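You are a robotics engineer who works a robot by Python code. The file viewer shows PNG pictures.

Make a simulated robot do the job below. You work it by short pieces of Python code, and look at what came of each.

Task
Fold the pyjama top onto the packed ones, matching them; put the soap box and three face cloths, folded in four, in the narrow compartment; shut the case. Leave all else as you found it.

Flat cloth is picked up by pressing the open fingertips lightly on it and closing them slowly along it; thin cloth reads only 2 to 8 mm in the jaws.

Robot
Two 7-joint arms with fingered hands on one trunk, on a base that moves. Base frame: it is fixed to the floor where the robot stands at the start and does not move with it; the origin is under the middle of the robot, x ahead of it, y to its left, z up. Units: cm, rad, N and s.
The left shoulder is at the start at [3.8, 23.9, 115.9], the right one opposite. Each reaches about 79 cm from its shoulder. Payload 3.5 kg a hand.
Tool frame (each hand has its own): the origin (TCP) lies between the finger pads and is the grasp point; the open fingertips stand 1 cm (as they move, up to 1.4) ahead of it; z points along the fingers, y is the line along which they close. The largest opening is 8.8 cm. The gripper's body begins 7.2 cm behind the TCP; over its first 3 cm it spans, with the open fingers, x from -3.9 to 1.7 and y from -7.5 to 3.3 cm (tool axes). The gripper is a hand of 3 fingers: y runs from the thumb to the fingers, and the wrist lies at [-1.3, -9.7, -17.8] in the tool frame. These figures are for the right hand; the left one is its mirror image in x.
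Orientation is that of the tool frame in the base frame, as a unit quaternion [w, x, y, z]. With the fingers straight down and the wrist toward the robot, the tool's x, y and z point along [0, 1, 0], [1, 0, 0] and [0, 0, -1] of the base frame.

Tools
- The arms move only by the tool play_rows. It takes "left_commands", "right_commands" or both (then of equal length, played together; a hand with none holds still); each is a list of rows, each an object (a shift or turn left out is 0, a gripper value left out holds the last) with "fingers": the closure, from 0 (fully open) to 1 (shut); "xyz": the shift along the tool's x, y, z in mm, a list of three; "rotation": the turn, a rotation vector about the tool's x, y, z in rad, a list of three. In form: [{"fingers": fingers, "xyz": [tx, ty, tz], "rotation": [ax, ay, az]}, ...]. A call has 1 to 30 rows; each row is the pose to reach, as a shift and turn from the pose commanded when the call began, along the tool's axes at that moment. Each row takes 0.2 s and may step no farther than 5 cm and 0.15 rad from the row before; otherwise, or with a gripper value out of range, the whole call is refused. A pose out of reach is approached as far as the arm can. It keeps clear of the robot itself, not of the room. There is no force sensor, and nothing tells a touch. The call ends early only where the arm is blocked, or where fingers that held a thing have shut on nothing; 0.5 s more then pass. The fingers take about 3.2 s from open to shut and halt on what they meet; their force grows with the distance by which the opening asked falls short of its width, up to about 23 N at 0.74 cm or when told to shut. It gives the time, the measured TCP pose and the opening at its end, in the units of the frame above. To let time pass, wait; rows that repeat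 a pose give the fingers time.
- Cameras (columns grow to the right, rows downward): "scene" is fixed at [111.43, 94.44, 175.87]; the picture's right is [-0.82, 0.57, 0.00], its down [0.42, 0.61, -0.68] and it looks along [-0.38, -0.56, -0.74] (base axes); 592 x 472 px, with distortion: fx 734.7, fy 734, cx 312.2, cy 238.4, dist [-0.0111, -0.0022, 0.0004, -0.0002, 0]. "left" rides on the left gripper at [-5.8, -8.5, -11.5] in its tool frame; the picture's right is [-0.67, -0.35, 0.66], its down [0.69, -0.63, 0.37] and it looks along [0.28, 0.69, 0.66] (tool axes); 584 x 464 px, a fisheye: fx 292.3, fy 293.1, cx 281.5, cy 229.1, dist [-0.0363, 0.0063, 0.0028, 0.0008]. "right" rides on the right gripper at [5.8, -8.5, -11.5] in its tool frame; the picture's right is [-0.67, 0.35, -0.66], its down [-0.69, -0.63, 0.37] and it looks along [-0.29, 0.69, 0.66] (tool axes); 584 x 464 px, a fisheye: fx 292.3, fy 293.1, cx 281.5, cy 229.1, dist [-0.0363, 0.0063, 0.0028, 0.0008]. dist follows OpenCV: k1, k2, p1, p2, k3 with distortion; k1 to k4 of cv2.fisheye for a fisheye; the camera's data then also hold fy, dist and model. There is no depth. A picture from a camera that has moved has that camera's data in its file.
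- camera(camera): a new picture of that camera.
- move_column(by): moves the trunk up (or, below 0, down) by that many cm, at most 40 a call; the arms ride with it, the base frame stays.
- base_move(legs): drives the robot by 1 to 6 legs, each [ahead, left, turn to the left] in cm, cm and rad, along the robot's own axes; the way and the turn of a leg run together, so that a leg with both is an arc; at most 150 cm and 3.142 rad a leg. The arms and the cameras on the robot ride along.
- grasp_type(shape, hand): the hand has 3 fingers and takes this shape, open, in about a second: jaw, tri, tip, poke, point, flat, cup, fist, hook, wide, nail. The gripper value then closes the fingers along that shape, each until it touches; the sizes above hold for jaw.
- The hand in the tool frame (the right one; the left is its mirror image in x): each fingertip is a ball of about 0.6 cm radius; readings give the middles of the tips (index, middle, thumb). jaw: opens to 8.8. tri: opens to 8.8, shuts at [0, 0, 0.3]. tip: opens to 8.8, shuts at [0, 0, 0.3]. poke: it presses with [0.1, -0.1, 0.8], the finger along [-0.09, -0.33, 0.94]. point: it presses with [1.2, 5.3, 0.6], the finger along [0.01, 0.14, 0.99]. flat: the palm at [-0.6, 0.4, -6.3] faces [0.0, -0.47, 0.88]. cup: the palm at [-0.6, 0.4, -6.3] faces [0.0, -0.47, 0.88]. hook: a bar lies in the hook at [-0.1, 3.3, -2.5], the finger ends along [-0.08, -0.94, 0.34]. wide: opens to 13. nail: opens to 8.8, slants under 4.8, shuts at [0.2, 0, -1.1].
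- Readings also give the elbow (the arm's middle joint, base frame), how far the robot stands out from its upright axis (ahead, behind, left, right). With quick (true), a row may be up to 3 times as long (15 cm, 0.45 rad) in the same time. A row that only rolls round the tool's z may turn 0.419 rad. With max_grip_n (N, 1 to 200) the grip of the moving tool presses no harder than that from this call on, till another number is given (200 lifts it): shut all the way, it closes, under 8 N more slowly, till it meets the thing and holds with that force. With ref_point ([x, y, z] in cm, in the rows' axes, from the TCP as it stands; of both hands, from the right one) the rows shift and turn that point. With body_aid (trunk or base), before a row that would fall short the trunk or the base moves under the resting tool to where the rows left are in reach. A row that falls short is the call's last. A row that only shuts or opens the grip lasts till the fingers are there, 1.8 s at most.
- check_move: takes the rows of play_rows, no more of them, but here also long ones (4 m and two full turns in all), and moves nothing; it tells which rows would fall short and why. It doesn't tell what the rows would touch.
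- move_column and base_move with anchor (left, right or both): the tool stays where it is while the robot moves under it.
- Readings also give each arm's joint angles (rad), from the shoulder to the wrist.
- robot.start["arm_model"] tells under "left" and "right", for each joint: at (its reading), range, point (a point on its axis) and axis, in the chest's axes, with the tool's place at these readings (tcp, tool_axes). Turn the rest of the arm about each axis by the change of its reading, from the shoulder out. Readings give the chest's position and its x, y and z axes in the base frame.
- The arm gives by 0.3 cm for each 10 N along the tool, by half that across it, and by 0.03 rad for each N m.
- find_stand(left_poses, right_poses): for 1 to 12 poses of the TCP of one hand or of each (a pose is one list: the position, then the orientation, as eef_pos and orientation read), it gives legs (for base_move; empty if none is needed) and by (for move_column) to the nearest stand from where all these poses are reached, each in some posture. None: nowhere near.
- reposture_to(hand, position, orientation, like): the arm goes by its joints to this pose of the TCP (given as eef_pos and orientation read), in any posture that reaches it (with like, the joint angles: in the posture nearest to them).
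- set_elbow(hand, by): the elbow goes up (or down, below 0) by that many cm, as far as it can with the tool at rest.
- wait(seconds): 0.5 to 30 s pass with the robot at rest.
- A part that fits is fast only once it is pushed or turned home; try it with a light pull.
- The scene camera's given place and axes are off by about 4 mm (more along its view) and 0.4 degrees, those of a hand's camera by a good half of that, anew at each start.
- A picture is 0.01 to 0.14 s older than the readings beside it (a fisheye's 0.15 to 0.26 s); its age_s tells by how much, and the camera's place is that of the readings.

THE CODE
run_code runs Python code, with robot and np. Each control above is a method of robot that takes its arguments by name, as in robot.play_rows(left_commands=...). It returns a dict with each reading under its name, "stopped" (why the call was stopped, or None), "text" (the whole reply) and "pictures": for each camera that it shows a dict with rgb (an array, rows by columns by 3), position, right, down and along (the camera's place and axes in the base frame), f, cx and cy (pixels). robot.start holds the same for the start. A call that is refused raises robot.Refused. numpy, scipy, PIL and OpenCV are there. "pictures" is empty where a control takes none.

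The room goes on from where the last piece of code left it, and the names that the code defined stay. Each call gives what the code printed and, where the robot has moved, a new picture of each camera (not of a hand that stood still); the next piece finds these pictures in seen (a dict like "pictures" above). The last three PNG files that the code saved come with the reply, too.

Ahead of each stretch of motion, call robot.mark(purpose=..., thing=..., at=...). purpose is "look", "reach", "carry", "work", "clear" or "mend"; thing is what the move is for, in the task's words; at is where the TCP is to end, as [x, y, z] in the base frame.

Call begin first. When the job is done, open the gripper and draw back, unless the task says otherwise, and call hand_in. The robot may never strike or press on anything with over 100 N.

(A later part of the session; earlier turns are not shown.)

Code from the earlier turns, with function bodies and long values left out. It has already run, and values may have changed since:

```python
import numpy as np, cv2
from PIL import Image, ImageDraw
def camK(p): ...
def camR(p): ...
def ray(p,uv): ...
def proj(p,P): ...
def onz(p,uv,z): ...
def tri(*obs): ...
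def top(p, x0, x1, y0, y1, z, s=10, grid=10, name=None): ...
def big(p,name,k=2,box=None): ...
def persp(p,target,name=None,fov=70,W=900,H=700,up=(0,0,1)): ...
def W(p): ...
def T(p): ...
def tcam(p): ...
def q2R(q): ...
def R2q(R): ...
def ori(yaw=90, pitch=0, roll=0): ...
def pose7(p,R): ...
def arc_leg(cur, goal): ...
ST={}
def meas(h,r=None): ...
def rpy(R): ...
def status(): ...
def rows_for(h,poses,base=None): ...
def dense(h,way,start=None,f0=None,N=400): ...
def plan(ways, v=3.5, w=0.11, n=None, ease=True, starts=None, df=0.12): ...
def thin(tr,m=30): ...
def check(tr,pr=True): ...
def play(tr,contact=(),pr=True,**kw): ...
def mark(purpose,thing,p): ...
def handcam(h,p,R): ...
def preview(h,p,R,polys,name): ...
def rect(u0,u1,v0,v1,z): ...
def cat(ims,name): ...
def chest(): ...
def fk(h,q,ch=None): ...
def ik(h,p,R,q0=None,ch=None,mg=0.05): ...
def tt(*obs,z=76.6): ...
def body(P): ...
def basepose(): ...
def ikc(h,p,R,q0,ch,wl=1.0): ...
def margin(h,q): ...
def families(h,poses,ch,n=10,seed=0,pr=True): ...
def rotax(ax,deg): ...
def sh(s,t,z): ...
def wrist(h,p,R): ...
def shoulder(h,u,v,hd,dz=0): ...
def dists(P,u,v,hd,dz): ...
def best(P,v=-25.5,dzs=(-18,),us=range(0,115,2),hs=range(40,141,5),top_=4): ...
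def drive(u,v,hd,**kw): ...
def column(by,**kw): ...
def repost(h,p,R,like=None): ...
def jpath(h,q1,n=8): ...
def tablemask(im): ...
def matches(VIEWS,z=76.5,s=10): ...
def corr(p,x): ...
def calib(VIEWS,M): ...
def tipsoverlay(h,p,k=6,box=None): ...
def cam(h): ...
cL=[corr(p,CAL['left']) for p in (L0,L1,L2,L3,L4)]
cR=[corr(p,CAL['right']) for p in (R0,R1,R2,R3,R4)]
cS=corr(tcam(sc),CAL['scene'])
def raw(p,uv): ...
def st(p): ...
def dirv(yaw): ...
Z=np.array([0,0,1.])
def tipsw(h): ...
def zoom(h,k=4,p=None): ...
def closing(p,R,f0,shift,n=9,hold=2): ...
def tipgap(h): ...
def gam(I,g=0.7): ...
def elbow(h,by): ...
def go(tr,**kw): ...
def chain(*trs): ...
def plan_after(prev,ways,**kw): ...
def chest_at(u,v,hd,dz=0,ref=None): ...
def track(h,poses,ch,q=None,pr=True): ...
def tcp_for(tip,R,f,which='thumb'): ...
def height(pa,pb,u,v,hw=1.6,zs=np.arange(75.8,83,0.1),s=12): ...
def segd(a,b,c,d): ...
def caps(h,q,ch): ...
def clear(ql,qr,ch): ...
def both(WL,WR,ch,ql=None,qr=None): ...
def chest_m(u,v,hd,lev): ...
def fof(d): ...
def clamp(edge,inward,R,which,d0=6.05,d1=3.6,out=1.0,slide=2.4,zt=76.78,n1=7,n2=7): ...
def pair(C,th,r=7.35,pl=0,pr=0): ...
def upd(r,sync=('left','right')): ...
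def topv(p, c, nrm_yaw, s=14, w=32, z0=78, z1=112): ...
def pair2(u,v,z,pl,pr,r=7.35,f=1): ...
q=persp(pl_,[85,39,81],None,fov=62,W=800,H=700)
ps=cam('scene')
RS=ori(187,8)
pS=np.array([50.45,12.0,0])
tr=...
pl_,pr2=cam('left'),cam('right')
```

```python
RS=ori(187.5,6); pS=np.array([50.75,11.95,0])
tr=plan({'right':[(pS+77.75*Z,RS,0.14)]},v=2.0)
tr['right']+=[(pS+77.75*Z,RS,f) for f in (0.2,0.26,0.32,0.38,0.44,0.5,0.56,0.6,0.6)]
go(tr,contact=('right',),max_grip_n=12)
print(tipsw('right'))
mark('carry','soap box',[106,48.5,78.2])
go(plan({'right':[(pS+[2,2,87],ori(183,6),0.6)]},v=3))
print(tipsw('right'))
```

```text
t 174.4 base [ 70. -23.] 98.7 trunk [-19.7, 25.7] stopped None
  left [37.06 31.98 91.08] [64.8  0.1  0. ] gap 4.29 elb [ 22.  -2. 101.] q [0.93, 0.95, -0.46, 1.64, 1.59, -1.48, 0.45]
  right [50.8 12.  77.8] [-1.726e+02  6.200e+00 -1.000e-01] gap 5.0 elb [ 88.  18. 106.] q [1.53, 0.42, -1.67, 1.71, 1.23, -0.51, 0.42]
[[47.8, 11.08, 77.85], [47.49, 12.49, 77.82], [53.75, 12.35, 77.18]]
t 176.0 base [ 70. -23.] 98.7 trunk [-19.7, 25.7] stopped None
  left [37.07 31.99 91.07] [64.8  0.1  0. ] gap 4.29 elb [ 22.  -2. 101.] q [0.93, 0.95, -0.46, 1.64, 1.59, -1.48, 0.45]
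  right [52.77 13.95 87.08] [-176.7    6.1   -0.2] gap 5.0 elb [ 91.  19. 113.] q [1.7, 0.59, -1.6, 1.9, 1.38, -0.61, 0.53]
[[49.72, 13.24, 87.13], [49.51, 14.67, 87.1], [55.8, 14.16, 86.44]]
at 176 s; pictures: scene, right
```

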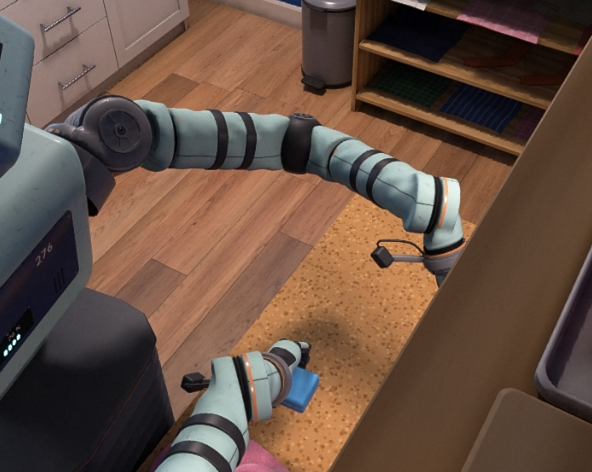

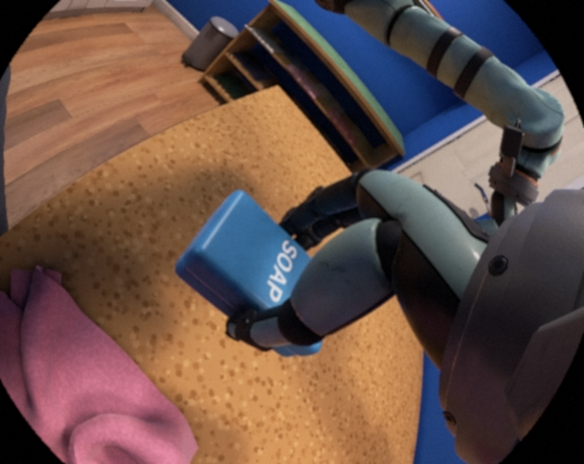

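```python
RS=ori(90,6)
tr=plan({'right':[([72,26,91],ori(150,6),0.6),([96,39,90],ori(105,6),0.6),([106,47.5,85],RS,0.6)]},v=4,w=0.13)
qs=track('right',tr['right'][::4]+tr['right'][-1:],chest())
go(tr)
pr2=cam('right'); cat([gam(top(pr2,92,122,24,60,76.6,s=16,grid=2)),gam(top(pr2,92,122,24,60,82,s=16,grid=2))],'a.png'); print(tipsw('right'))
```

```text
right [1.57, 0.62, -1.46, 1.91, 1.4, -0.76, 0.51] err 0.0 mg 0.60 elb [94.0, 19.0, 110.0] wr [66.0, 16.0, 104.0]
  right [1.44, 1.03, -1.31, 2.1, 1.36, -0.87, 0.71] err 0.0 mg 0.41 elb [106.0, 16.0, 111.0] wr [78.0, 20.0, 107.0]
  right [1.27, 1.36, -1.2, 2.09, 1.32, -0.84, 0.83] err 0.0 mg 0.42 elb [114.0, 10.0, 113.0] wr [89.0, 23.0, 108.0]
  right [1.15, 1.51, -1.15, 1.88, 1.28, -0.81, 0.97] err 0.0 mg 0.63 elb [117.0, 6.0, 114.0] wr [99.0, 27.0, 107.0]
  right [1.11, 1.35, -1.14, 1.36, 1.34, -0.73, 0.84] err 0.0 mg 1.15 elb [115.0, 9.0, 110.0] wr [107.0, 35.0, 102.0]
  right [1.09, 1.31, -1.1, 1.28, 1.34, -0.74, 0.81] err 0.0 mg 1.23 elb [114.0, 9.0, 109.0] wr [107.0, 36.0, 102.0]
t 180.8 base [ 70. -23.] 98.7 trunk [-19.7, 25.7] stopped None
  left [37.2  32.01 91.11] [64.8  0.1  0.1] gap 4.29 elb [ 22.  -2. 101.] q [0.93, 0.95, -0.46, 1.64, 1.59, -1.47, 0.45]
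  right [106.1   47.27  84.99] [89.8  5.7 -0.1] gap 4.96 elb [113.  10. 114.] q [1.42, 1.36, -1.66, 1.3, 1.4, -0.52, 0.9]
[[105.58, 50.36, 85.02], [107.03, 50.45, 84.96], [106.14, 44.18, 84.41]]
at 181 s; pictures: scene, right, a.png
```

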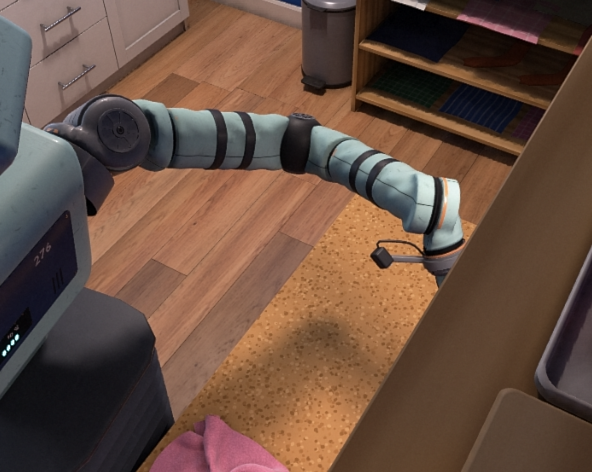

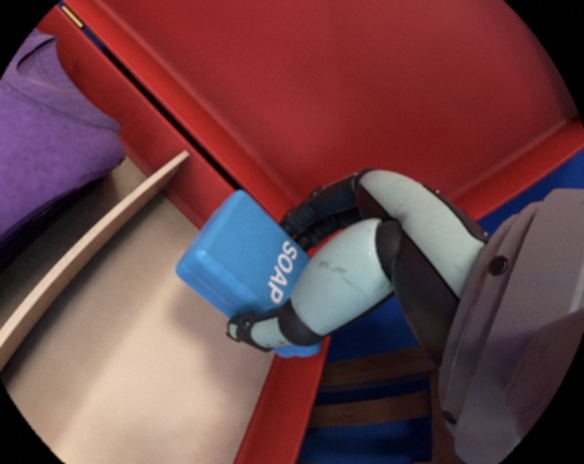

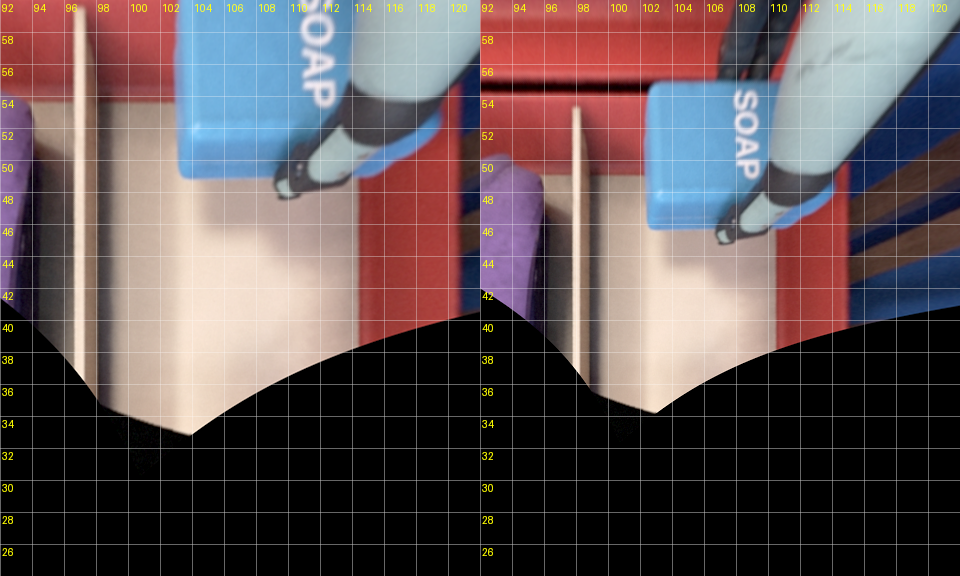

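```python
tr=plan({'right':[([106,47.9,79.5],RS,0.6),([106,47.9,78.05],RS,0.6)]},v=1.6)
go(tr,contact=('right',))
mark('clear','soap box',[104,42,89])
tr={'right':[(np.array([106,47.9,78.1]),RS,f) for f in (0.5,0.42,0.36,0.3,0.3)]}
tr=chain(tr,plan_after(tr,{'right':[([106,47.7,83.5],RS,0.3),([100,38,91],ori(100,0),0.4)]},v=3))
go(tr)
pr2=cam('right'); cat([gam(top(pr2,92,122,24,60,79.5,s=16,grid=2))],'a.png')
```

```text
t 182.4 base [ 70. -23.] 98.7 trunk [-19.7, 25.7] stopped None
  left [37.17 31.94 91.15] [64.8  0.1  0.1] gap 4.29 elb [ 22.  -2. 101.] q [0.93, 0.95, -0.46, 1.64, 1.59, -1.47, 0.45]
  right [106.02  47.94  78.27] [89.8  6.1  0.1] gap 4.96 elb [111.  12. 110.] q [1.29, 1.22, -1.64, 1.13, 1.29, -0.38, 0.92]
t 185.9 base [ 70. -23.] 98.7 trunk [-19.7, 25.7] stopped None
  left [37.18 32.   91.11] [64.8  0.1  0.1] gap 4.29 elb [ 22.  -2. 101.] q [0.93, 0.95, -0.46, 1.64, 1.59, -1.48, 0.45]
  right [100.02  37.94  90.98] [100.1   0.3  -0.2] gap 5.25 elb [117.   5. 119.] q [1.56, 1.61, -1.63, 1.81, 1.46, -0.76, 0.96]
at 186 s; pictures: scene, right, a.png
```

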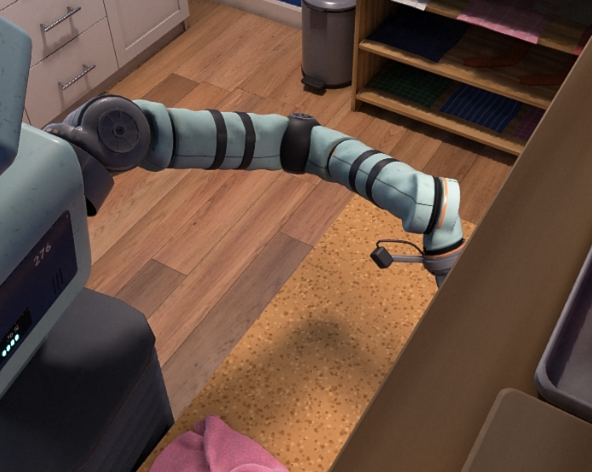

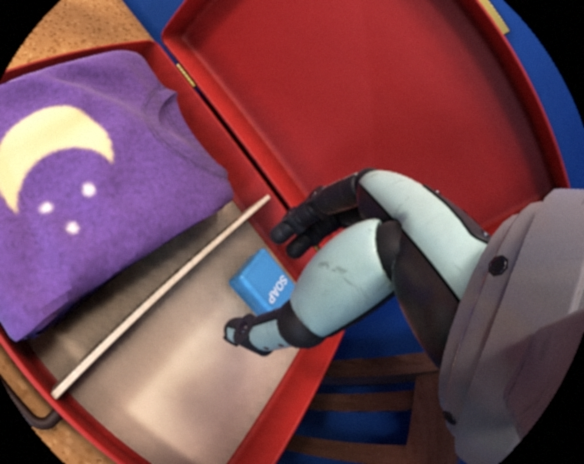

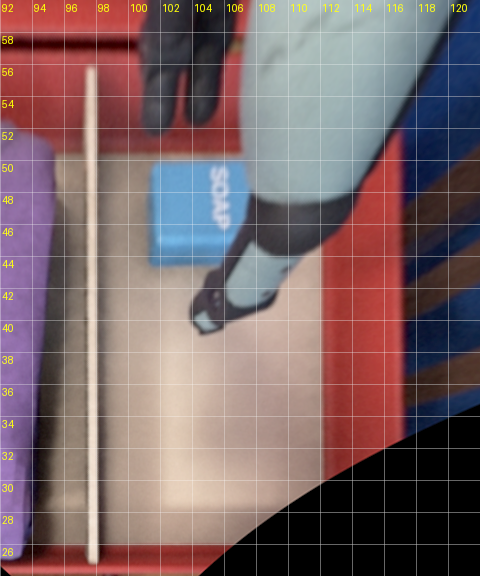

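```python
mark('reach','pink face cloth, far corners',[61.5,19,77.2])
tr=plan({'left':[([50,26,91],ori(80,0),0.5),([59.5,19,87],ori(90,0),0.5)],'right':[([88,28,92],ori(95,0),0.45),([77,19,87],ori(90,0),0.5)]},v=3.8)
go(tr)
pl_,pr2=cam('left'),cam('right')
cat([gam(top(pl_,54,84,-2,26,76.5,s=20,grid=2)),gam(top(pr2,54,84,-2,26,76.5,s=20,grid=2))],'a.png')
```

```text
t 188.4 base [ 70. -23.] 98.7 trunk [-19.7, 25.7] stopped None
  left [59.62 19.08 86.98] [90.1  0.2  0.2] gap 4.29 elb [31.  4. 97.] q [1.05, 0.59, -0.98, 2.21, 1.27, -2.22, 2.08]
  right [76.85 19.03 87.16] [90.  -0.2  0.3] gap 4.4 elb [104.  17. 116.] q [1.69, 1.02, -1.72, 2.45, 1.31, -1.8, 2.67]
at 188 s; pictures: scene, right, left, a.png
```

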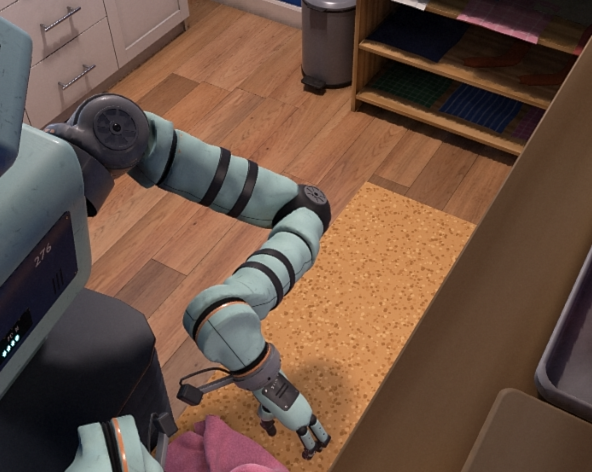

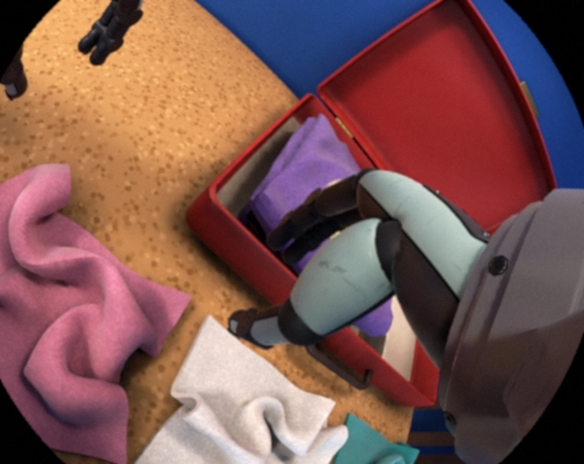

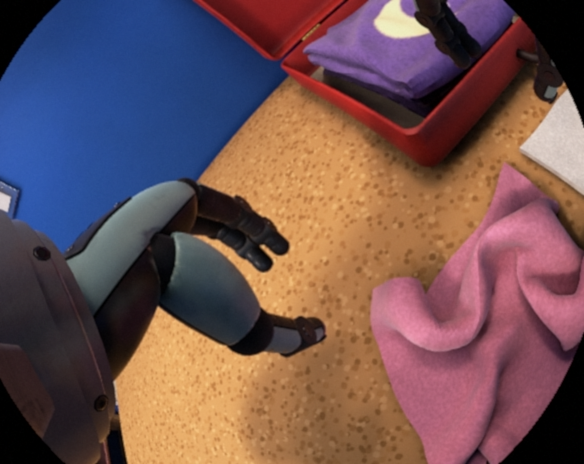

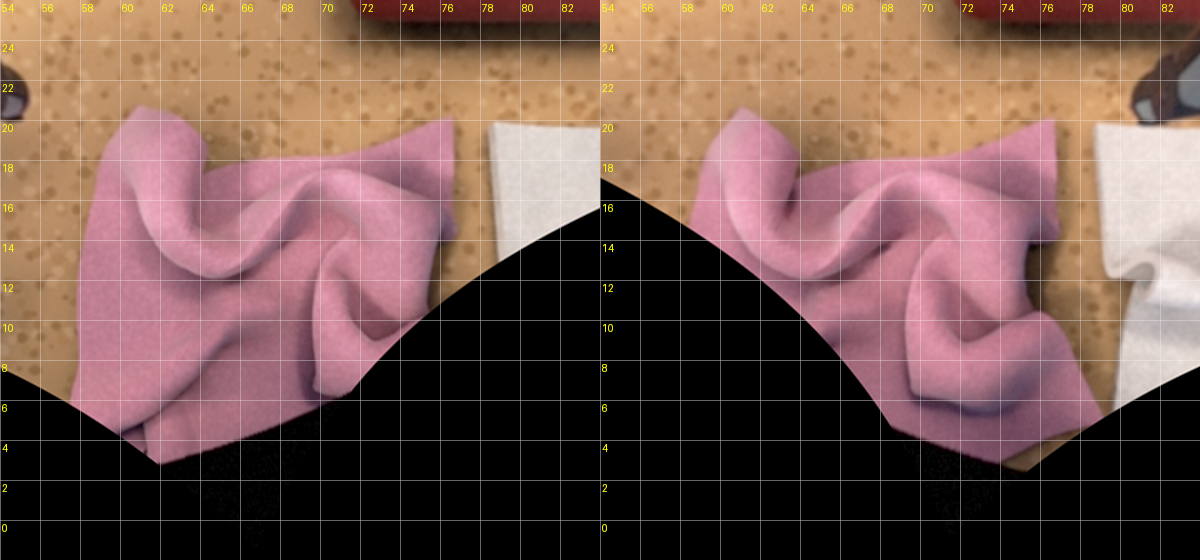

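```python
def pinch_rows(thumb,fing,fixed='thumb',zp=77.0,pitch=None,rise=0.1,n=None,hold=2):
    thumb=np.array([*thumb,0.]); fing=np.array([*fing,0.]); d=np.linalg.norm(fing-thumb); yaw=np.degrees(np.arctan2(*(fing-thumb)[[1,0]]))
    if pitch is None: pitch=-2 if fixed=='thumb' else 2
    R=ori(yaw,pitch); f0=fof(d); p=(thumb+fing)/2+zp*Z
    shift=(d-1.5)/2*0.85*(-1 if fixed=='thumb' else 1)
    n=n or max(6,int((1-f0)/0.048)); rows=closing(p,R,f0,shift,n=n,hold=hold)
    rows=[(a+Z*rise*min(1,i/n),b,c) for i,(a,b,c) in enumerate(rows)]
    return (p,R,f0),rows
def dopinch(spec,force=10,v=2.0,**kw):
    A={h:pinch_rows(*s,**kw) if not isinstance(s,dict) else pinch_rows(**s,**kw) for h,s in spec.items()}
    m=max(len(a[1]) for a in A.values())
    tr=plan({h:[(a[0][0]+2.2*Z,a[0][1],a[0][2]),a[0]] for h,a in A.items()},v=v,df=0.07)
    for h in tr:   # gentle last step
        last=tr[h][-1]; tr[h]=tr[h]+[last]
    ok=go(chain(tr,{h:a[1]+[a[1][-1]]*(m-len(a[1])) for h,a in A.items()}),contact=tuple(spec),max_grip_n=force)
    for h in spec: print(h,'gap',ST[h+'_finger_gap'],tipgap(h),tipsw(h))
    cat([zoom(h,3) for h in spec],'z.png'); return ok
dopinch({'left':((60.0,16.9),(61.1,21.6)),'right':((74.7,16.7),(75.8,21.0))},n=9)
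```

```text
t 192.7 base [ 70. -23.] 98.7 trunk [-19.7, 25.7] stopped None
  left [60.26 17.87 77.19] [77.  -2.1 -0.2] gap 1.0 elb [30. -1. 93.] q [0.88, 0.62, -1.09, 2.09, 0.89, -1.71, 1.6]
  right [75.01 17.7  77.17] [75.5 -1.8 -0.1] gap 0.81 elb [ 99.  18. 106.] q [1.43, 0.75, -1.74, 2.22, 1.3, -2.03, 3.03]
left gap 1.0 [1.73 1.83] [[60.88, 18.86, 76.86], [59.64, 18.98, 76.81], [60.24, 17.27, 77.1]]
right gap 0.81 [1.38 1.51] [[74.81, 18.79, 76.86], [76.12, 18.24, 76.93], [74.86, 17.45, 77.19]]
at 193 s; pictures: scene, right, left, z.png
```

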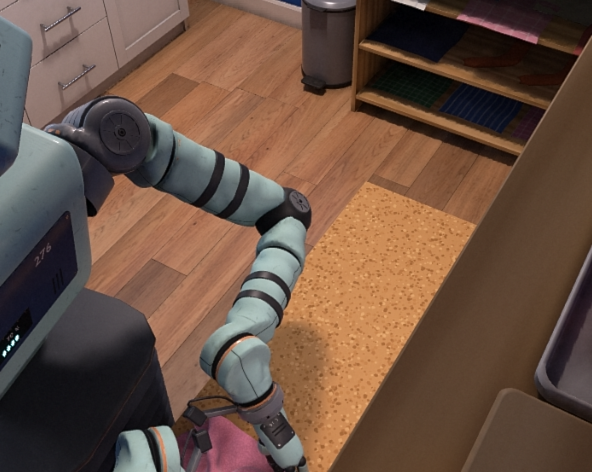

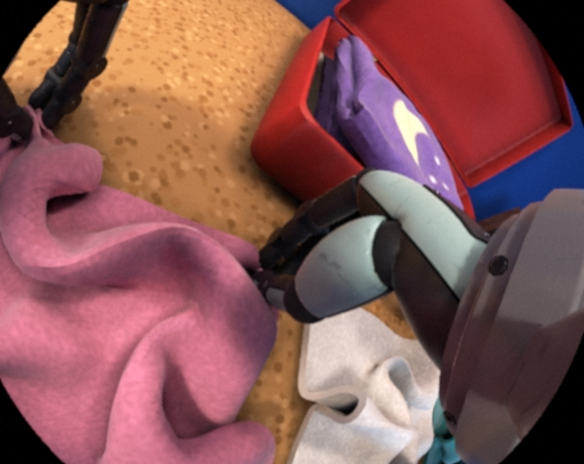

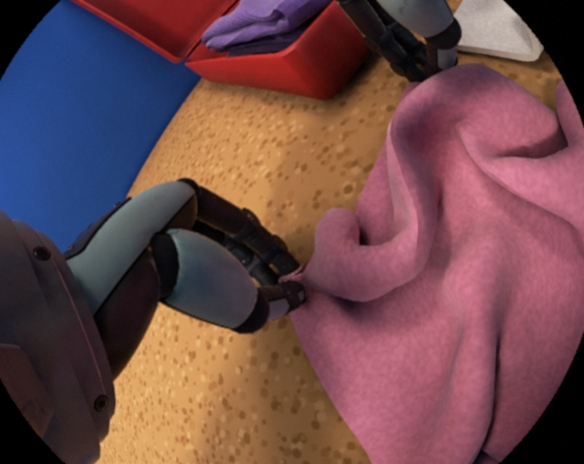

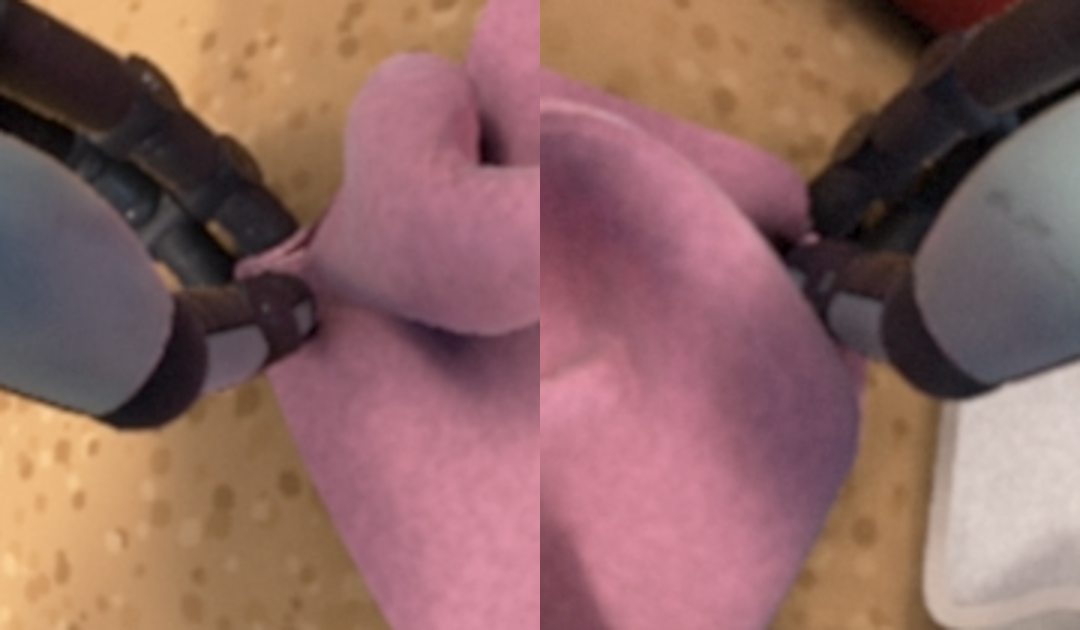

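```python
tr=plan({'left':[([58.5,19,84],ori(80,0),1),([54,21,96],ori(85,0),1),([46,30,104],ori(88,0),1)],
         'right':[([75,19,84],ori(82,0),1),([72.5,21,96],ori(92,0),1),([65,30,104],ori(92,0),1)]},v=3.0)
mark('carry','pink face cloth',[46,30,104])
go(tr)
print(tipgap('left'),tipgap('right'))
pl_,pr2=cam('left'),cam('right')
cat([gam(topv(p,[55.5,30],90,s=16,w=34,z0=74,z1=110)) for p in (pl_,pr2)],'a.png')
```

```text
t 196.8 base [ 70. -23.] 98.7 trunk [-19.7, 25.7] stopped None
  left [ 45.98  30.09 103.85] [88.  -0.2  0. ] gap 1.0 elb [ 25.   4. 109.] q [1.31, 0.91, -0.6, 1.86, 1.69, -2.01, 1.47]
  right [ 65.09  30.01 103.92] [91.9  0.   0.1] gap 0.63 elb [ 96.  18. 122.] q [1.91, 0.8, -1.33, 1.83, 1.8, -1.87, 2.18]
[1.66 1.7 ] [0.74 1.45]
at 197 s; pictures: scene, right, left, a.png
```

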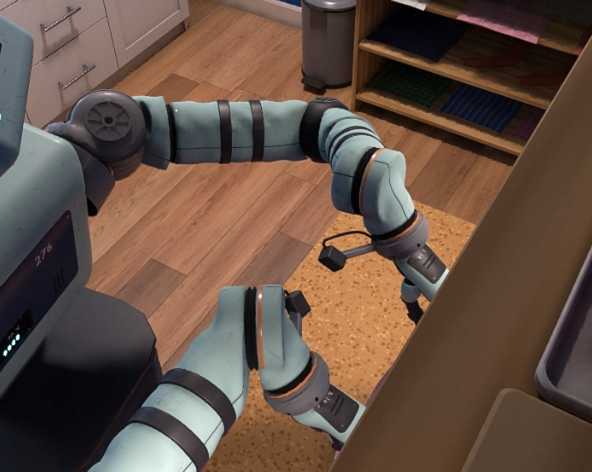

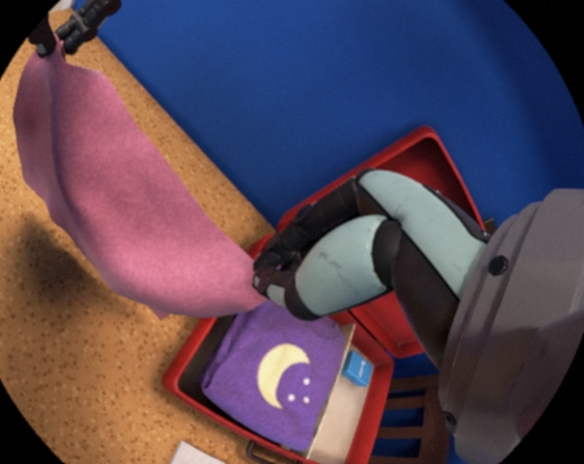

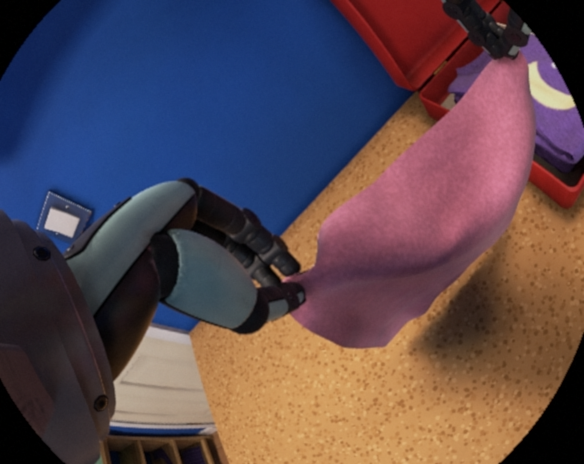

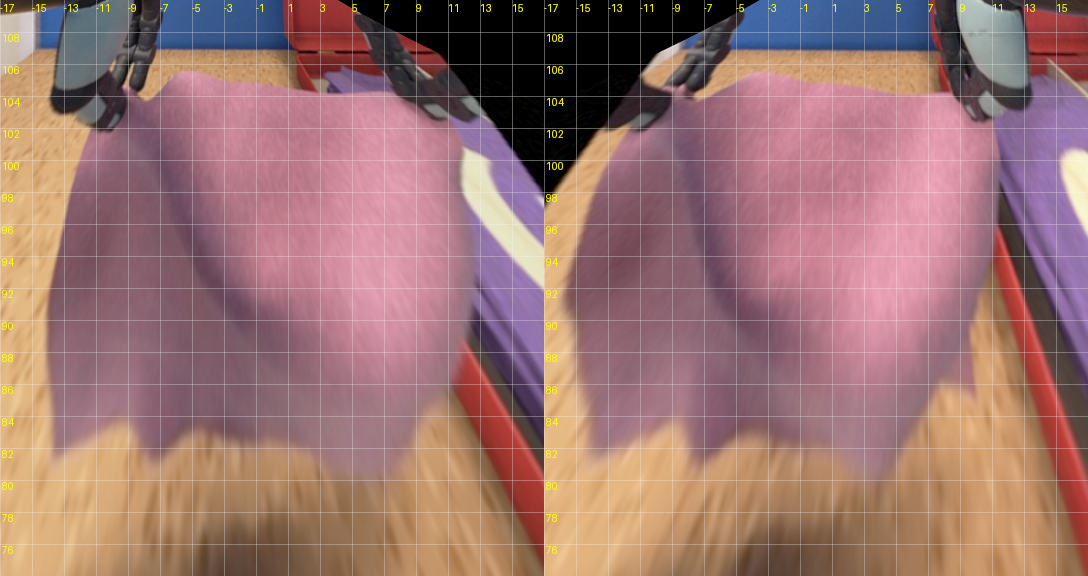

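```python
def pr_(u,v,z,pitch,r,f=1,toe=0):
    return ([u-r,v,z],ori(90-toe,pitch),f),([u+r,v,z],ori(90+toe,pitch),f)
def two(seq): return {'left':[s[0] for s in seq],'right':[s[1] for s in seq]}
seq=[pr_(53.5,39,102.5,18,10.8),pr_(53,44,100,25,11.1),pr_(53,41,96.5,25,11.1),pr_(53,33,91,22,11.1),pr_(53,25,86.5,15,11.1),pr_(53,19,84,8,11.1)]
tr=plan(two(seq),v=2.3)
mark('work','pink face cloth, spread flat',[42,19,84])
go(tr)
print(tipgap('left'),tipgap('right'))
pl_,pr2=cam('left'),cam('right')
cat([gam(top(p,34,72,12,50,76.5,s=16,grid=2)) for p in (pl_,pr2)],'a.png')
```

```text
t 201.7 base [ 70. -23.] 98.7 trunk [-19.7, 25.7] stopped None
  left [41.94 18.93 84.06] [90.3  8.1 -0.2] gap 0.78 elb [ 21. -13.  94.] q [0.45, 0.96, -0.48, 2.32, 0.88, -1.57, 1.34]
  right [64.16 19.   83.97] [90.2  8.2 -0.1] gap 0.59 elb [ 91.  18. 106.] q [1.47, 0.51, -1.53, 2.12, 1.38, -2.29, 2.9]
[1.44 1.7 ] [0.9  1.39]
at 202 s; pictures: scene, right, left, a.png
```

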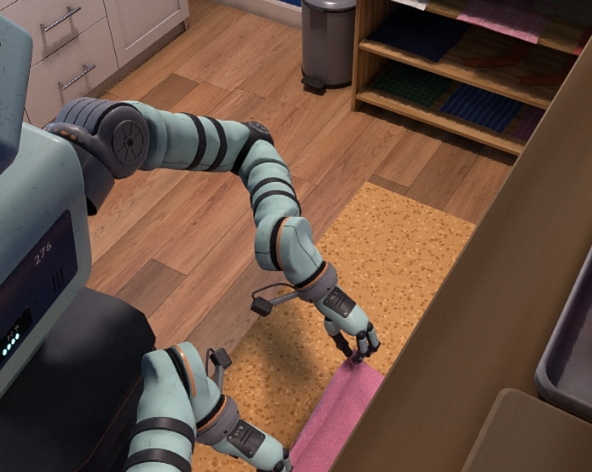

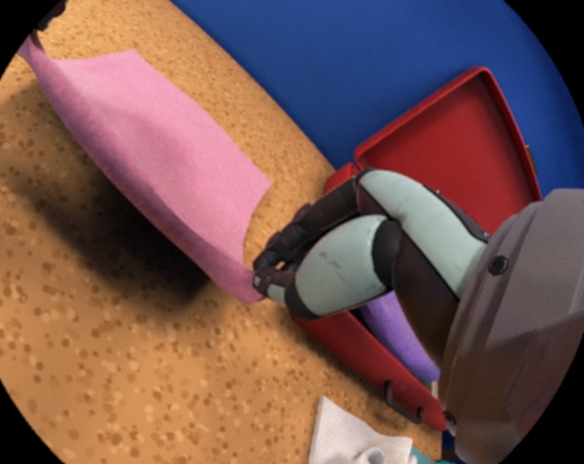

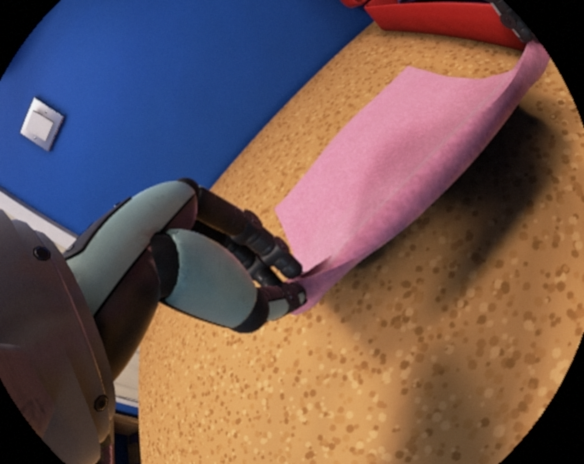

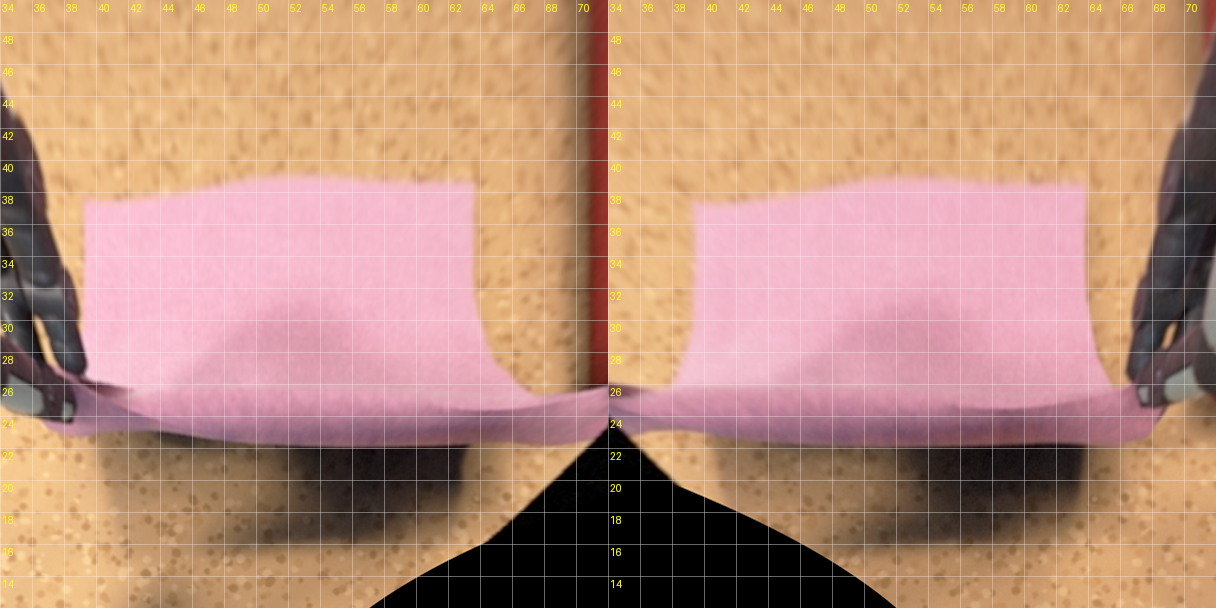

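```python
tr=plan({'left':[([41.5,23.5,86.0],ori(91,3),1),([41.2,29,84.0],ori(92,-3),1),([40.9,34.2,79.0],ori(92,-8),1)],
         'right':[([63.7,24.5,86.3],ori(91,3),1),([63.4,30.5,84.3],ori(92,-3),1),([63.1,36.0,79.0],ori(92,-8),1)]},v=1.8)
mark('work','pink face cloth, first fold',[40.9,34.2,79])
go(tr)
print(tipgap('left'),tipgap('right'))
pl_,pr2=cam('left'),cam('right')
cat([gam(top(p,34,72,16,46,76.7,s=16,grid=2),1) for p in (pl_,pr2)],'a.png')
cat([zoom('left',3,pl_),zoom('right',3,pr2)],'z.png')
```

```text
t 204.7 base [ 70. -23.] 98.7 trunk [-19.7, 25.7] stopped None
  left [40.99 34.25 78.94] [91.9 -8.1  0.1] gap 0.78 elb [28.  1. 96.] q [0.92, 0.67, -0.62, 1.45, 1.13, -1.52, 1.0]
  right [63.15 35.99 78.95] [91.8 -8.4 -0.1] gap 0.59 elb [ 91.  18. 103.] q [1.38, 0.46, -1.28, 1.31, 1.24, -1.53, 1.8]
[1.54 1.84] [0.9  1.39]
at 205 s; pictures: scene, right, left, a.png, z.png
```

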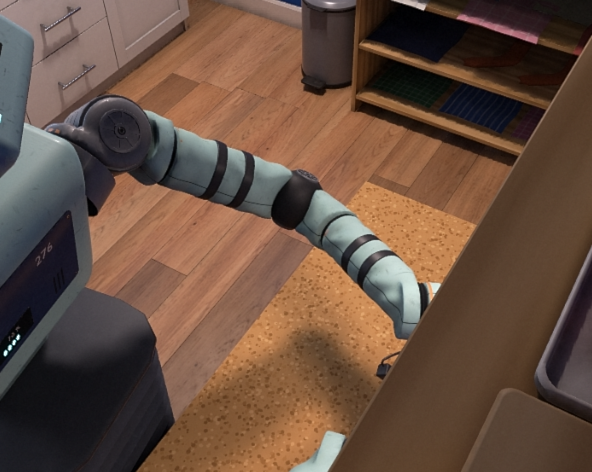

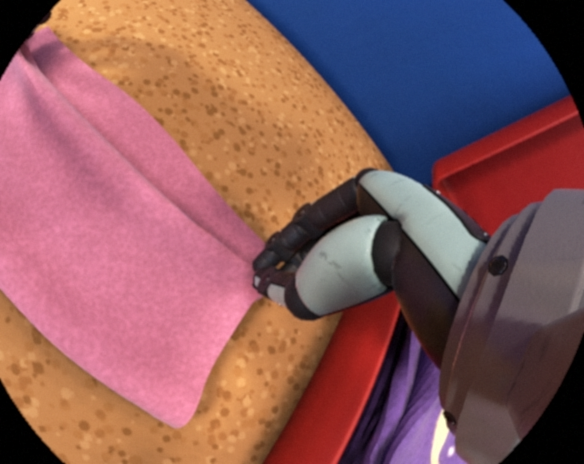

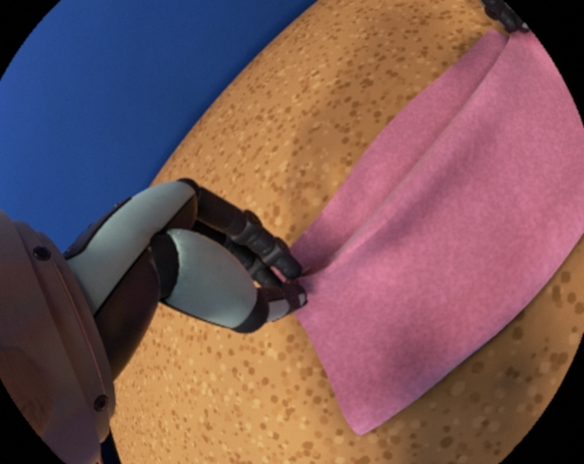

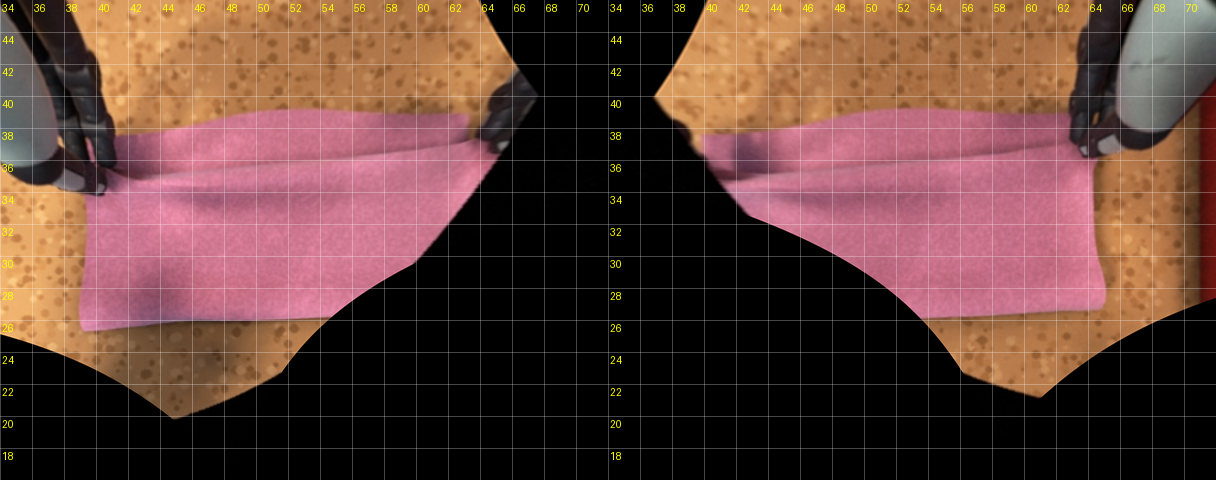

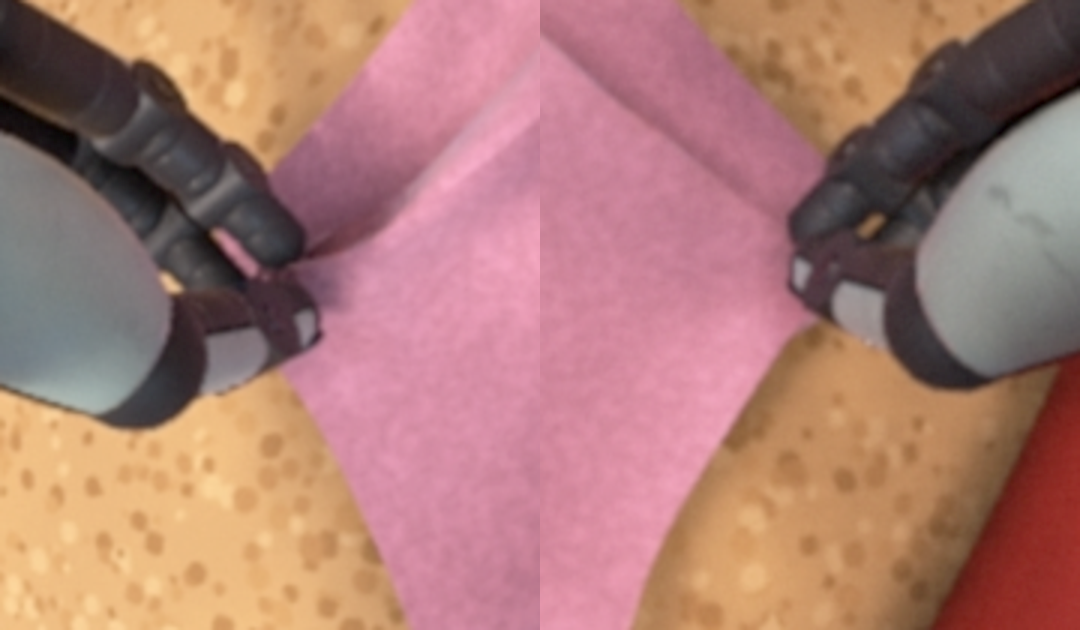

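```python
RL=RR=ori(92,-12)
tr=plan({'left':[([40.9,33.9,80.5],RL,1)],'right':[([63.0,35.6,80.5],RR,1)]},v=1.0)
tr=chain(tr,{h:[(tr[h][-1][0],RL,f) for f in (0.85,0.7,0.62)] for h in tr})
tr=chain(tr,plan_after(tr,{'left':[([41,33,87],ori(85,0),0.5)],'right':[([62.5,33,87],ori(100,0),0.5)]},v=2.5))
mark('clear','pink face cloth',[41,33,87])
go(tr)
pl_,pr2=cam('left'),cam('right')
cat([gam(top(p,34,72,16,46,76.8,s=16,grid=2),1) for p in (pl_,pr2)],'a.png')
```

```text
t 208.7 base [ 70. -23.] 98.7 trunk [-19.7, 25.7] stopped None
  left [40.99 32.94 87.  ] [84.9  0.2  0.1] gap 4.25 elb [25. -1. 98.] q [0.91, 0.8, -0.53, 1.71, 1.22, -1.56, 0.98]
  right [62.58 32.99 87.  ] [100.3   0.2  -0.4] gap 4.33 elb [ 94.  19. 107.] q [1.46, 0.6, -1.27, 1.67, 1.24, -1.66, 1.91]
at 209 s; pictures: scene, right, left, a.png
```

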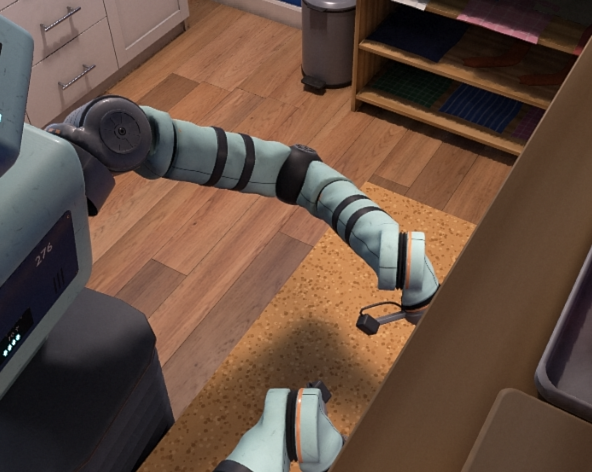

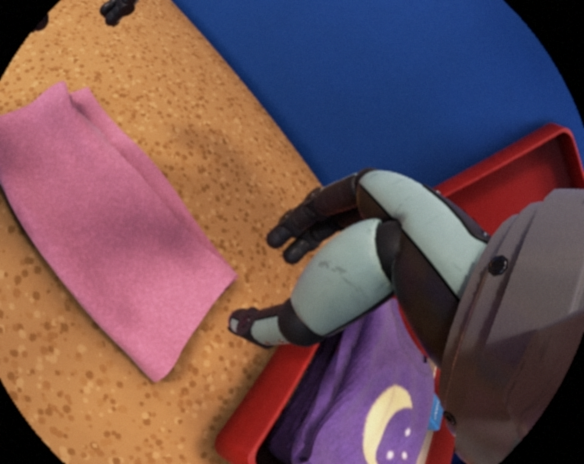

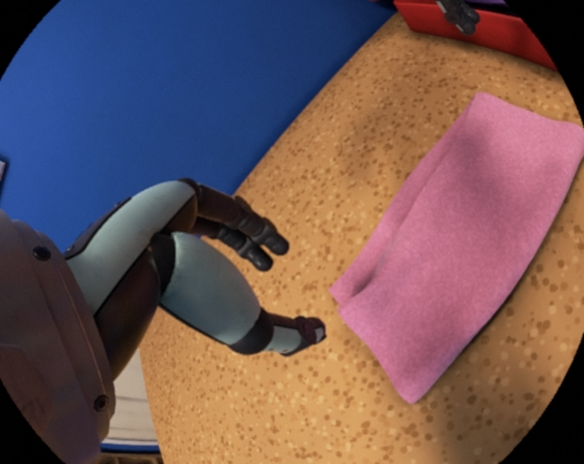

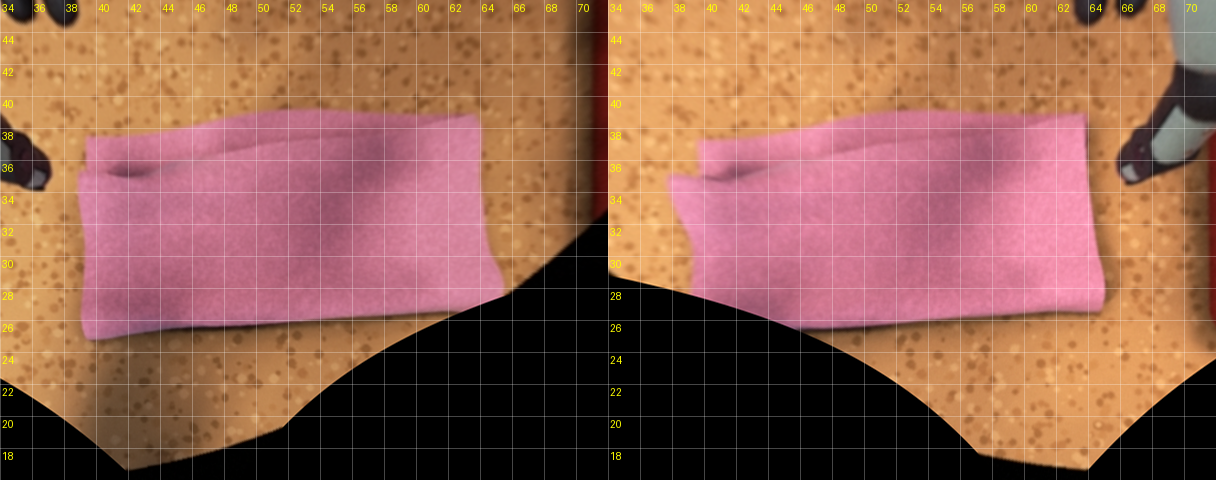

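```python
q=persp(pl_,[41,35,77],None,fov=30,W=600,H=600); q2=persp(pr2,[41,35,77],None,fov=24,W=600,H=600)
cat([Image.fromarray(q['rgb']),Image.fromarray(q2['rgb'])],'a.png')
print(tt((pl_,(38.8,35.2)),(pr2,(37.7,35.0)),z=76.8), tt((pl_,(39.35,37.45)),(pr2,(39.6,37.25)),z=76.8), tt((pl_,(63.9,38.85)),(pr2,(63.9,38.9)),z=76.8))
for v in (28,31,34): print(v,[height(pl_,pr2,u,v,zs=np.arange(75.8,80,0.1)) for u in (43,48,53,58,61)])
```

```text
(array([39.44, 34.14, 78.62]), [0.09, 0.09]) (array([39.22, 37.6 , 76.41]), [0.08, 0.08]) (array([63.86, 38.82, 76.88]), [0.02, 0.02])
28 [(80.0, 0.11), (76.6, 0.61), (77.0, 0.78), (77.2, 0.95), (75.8, 0.86)]
31 [(76.6, 0.52), (76.6, 0.89), (76.6, 0.83), (76.6, 0.89), (76.7, 0.9)]
34 [(77.0, 0.8), (77.3, 0.57), (76.7, 0.85), (76.6, 0.87), (76.7, 0.89)]
at 209 s; pictures: a.png
```

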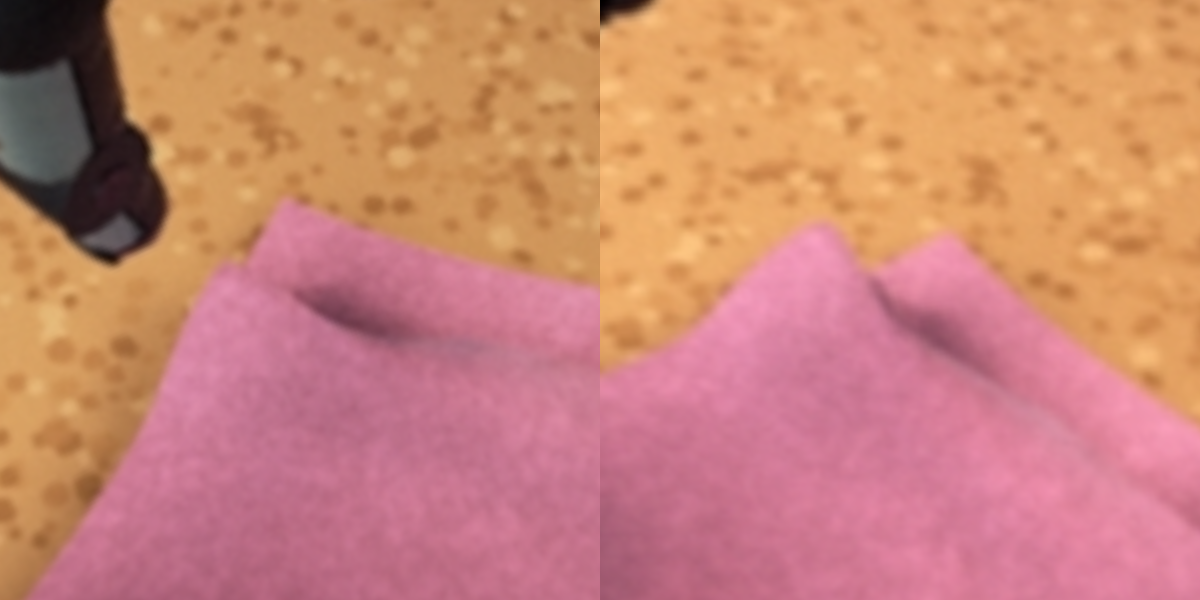

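```python
mark('reach','pink face cloth, left end',[42.1,30.6,77.2])
go(plan({'left':[([40.6,30.6,81.5],ori(3,2),0.6)],'right':[([76,24,92],ori(110,5),0.5)]},v=3.5,w=0.13))
dopinch({'left':dict(thumb=(38.35,30.35),fing=(43.2,30.6),fixed='fing',zp=77.05,pitch=3)},n=9)
```

```text
t 211.8 base [ 70. -23.] 98.7 trunk [-19.7, 25.7] stopped None
  left [40.62 30.62 81.52] [ 3.   2.1 -0.4] gap 3.51 elb [28.  2. 98.] q [1.02, 0.68, -0.5, 1.06, 2.16, -1.84, -0.77]
  right [75.97 23.98 91.94] [109.5   5.1   0.5] gap 4.37 elb [110.  13. 111.] q [1.32, 1.17, -1.17, 2.39, 1.22, -1.62, 1.91]
t 215.0 base [ 70. -23.] 98.7 trunk [-19.7, 25.7] stopped None
  left [42.15 30.59 77.31] [ 2.7  2.8 -0. ] gap 1.22 elb [30.  2. 97.] q [0.98, 0.61, -0.5, 0.99, 2.08, -1.76, -0.88]
  right [75.96 23.95 91.93] [109.5   4.9   0.5] gap 4.37 elb [110.  13. 111.] q [1.32, 1.16, -1.17, 2.38, 1.22, -1.62, 1.91]
left gap 1.22 [1.71 2.19] [[42.95, 30.08, 77.1], [43.23, 31.65, 77.27], [41.32, 30.58, 77.16]]
at 215 s; pictures: scene, right, left, z.png
```

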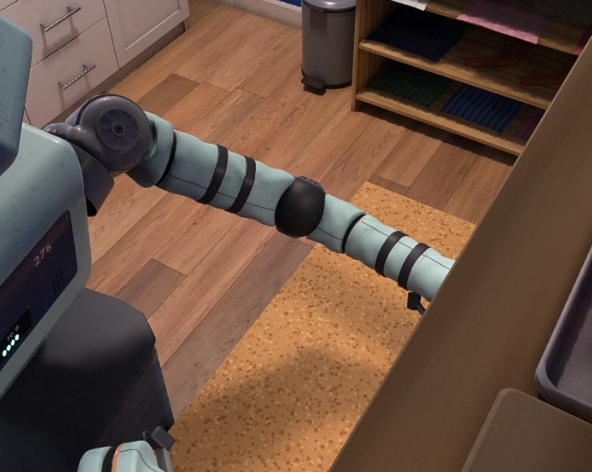

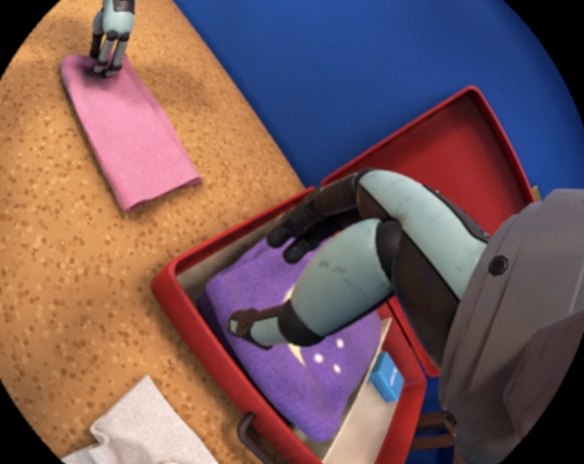

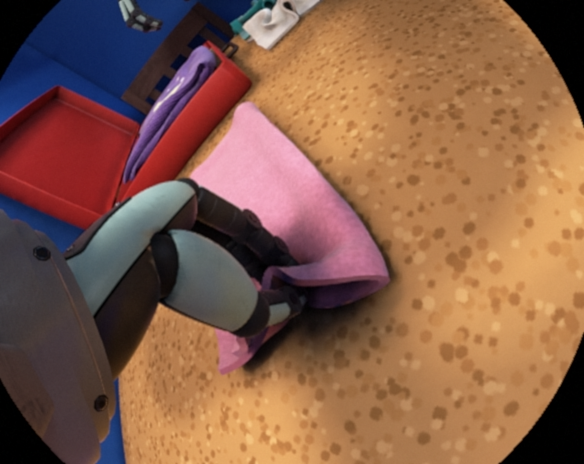

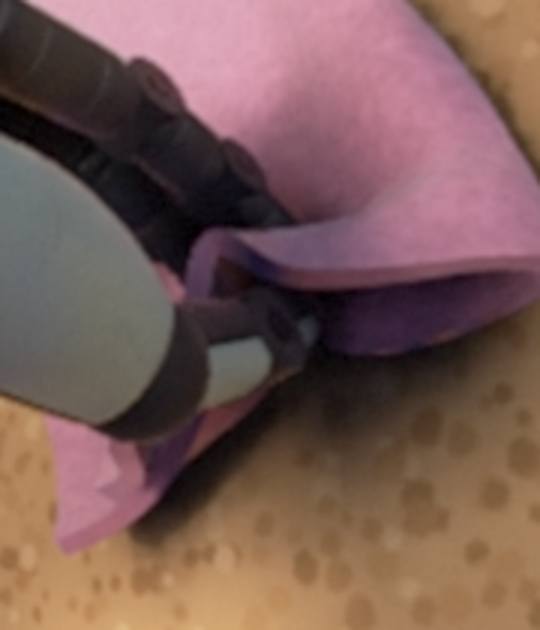

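```python
tr=plan({'left':[([45,30.7,81.5],rotax([1,0,0],3)@ori(3,0),1),([52,31.1,86],rotax([1,0,0],10)@ori(3,-8),1)]},v=2.0)
mark('work','pink face cloth, second fold',[61.3,31.7,79.5])
go(tr); print(tipgap('left'))
pl_,pr2=cam('left'),cam('right')
q=persp(pr2,[55,31,79],None,fov=45,W=600,H=600); cat([zoom('left',3,pl_),Image.fromarray(q['rgb'])],'z.png')
```

```text
t 217.9 base [ 70. -23.] 98.7 trunk [-19.7, 25.7] stopped None
  left [51.93 31.12 85.96] [ 3.  -7.4 10.3] gap 0.63 elb [30.  4. 99.] q [1.08, 0.62, -0.64, 1.47, 1.82, -1.66, -0.42]
  right [76.06 23.97 91.94] [109.5   4.9   0.5] gap 4.37 elb [110.  13. 111.] q [1.32, 1.17, -1.17, 2.39, 1.22, -1.62, 1.91]
[1.5  1.79]
at 218 s; pictures: scene, left, z.png
```

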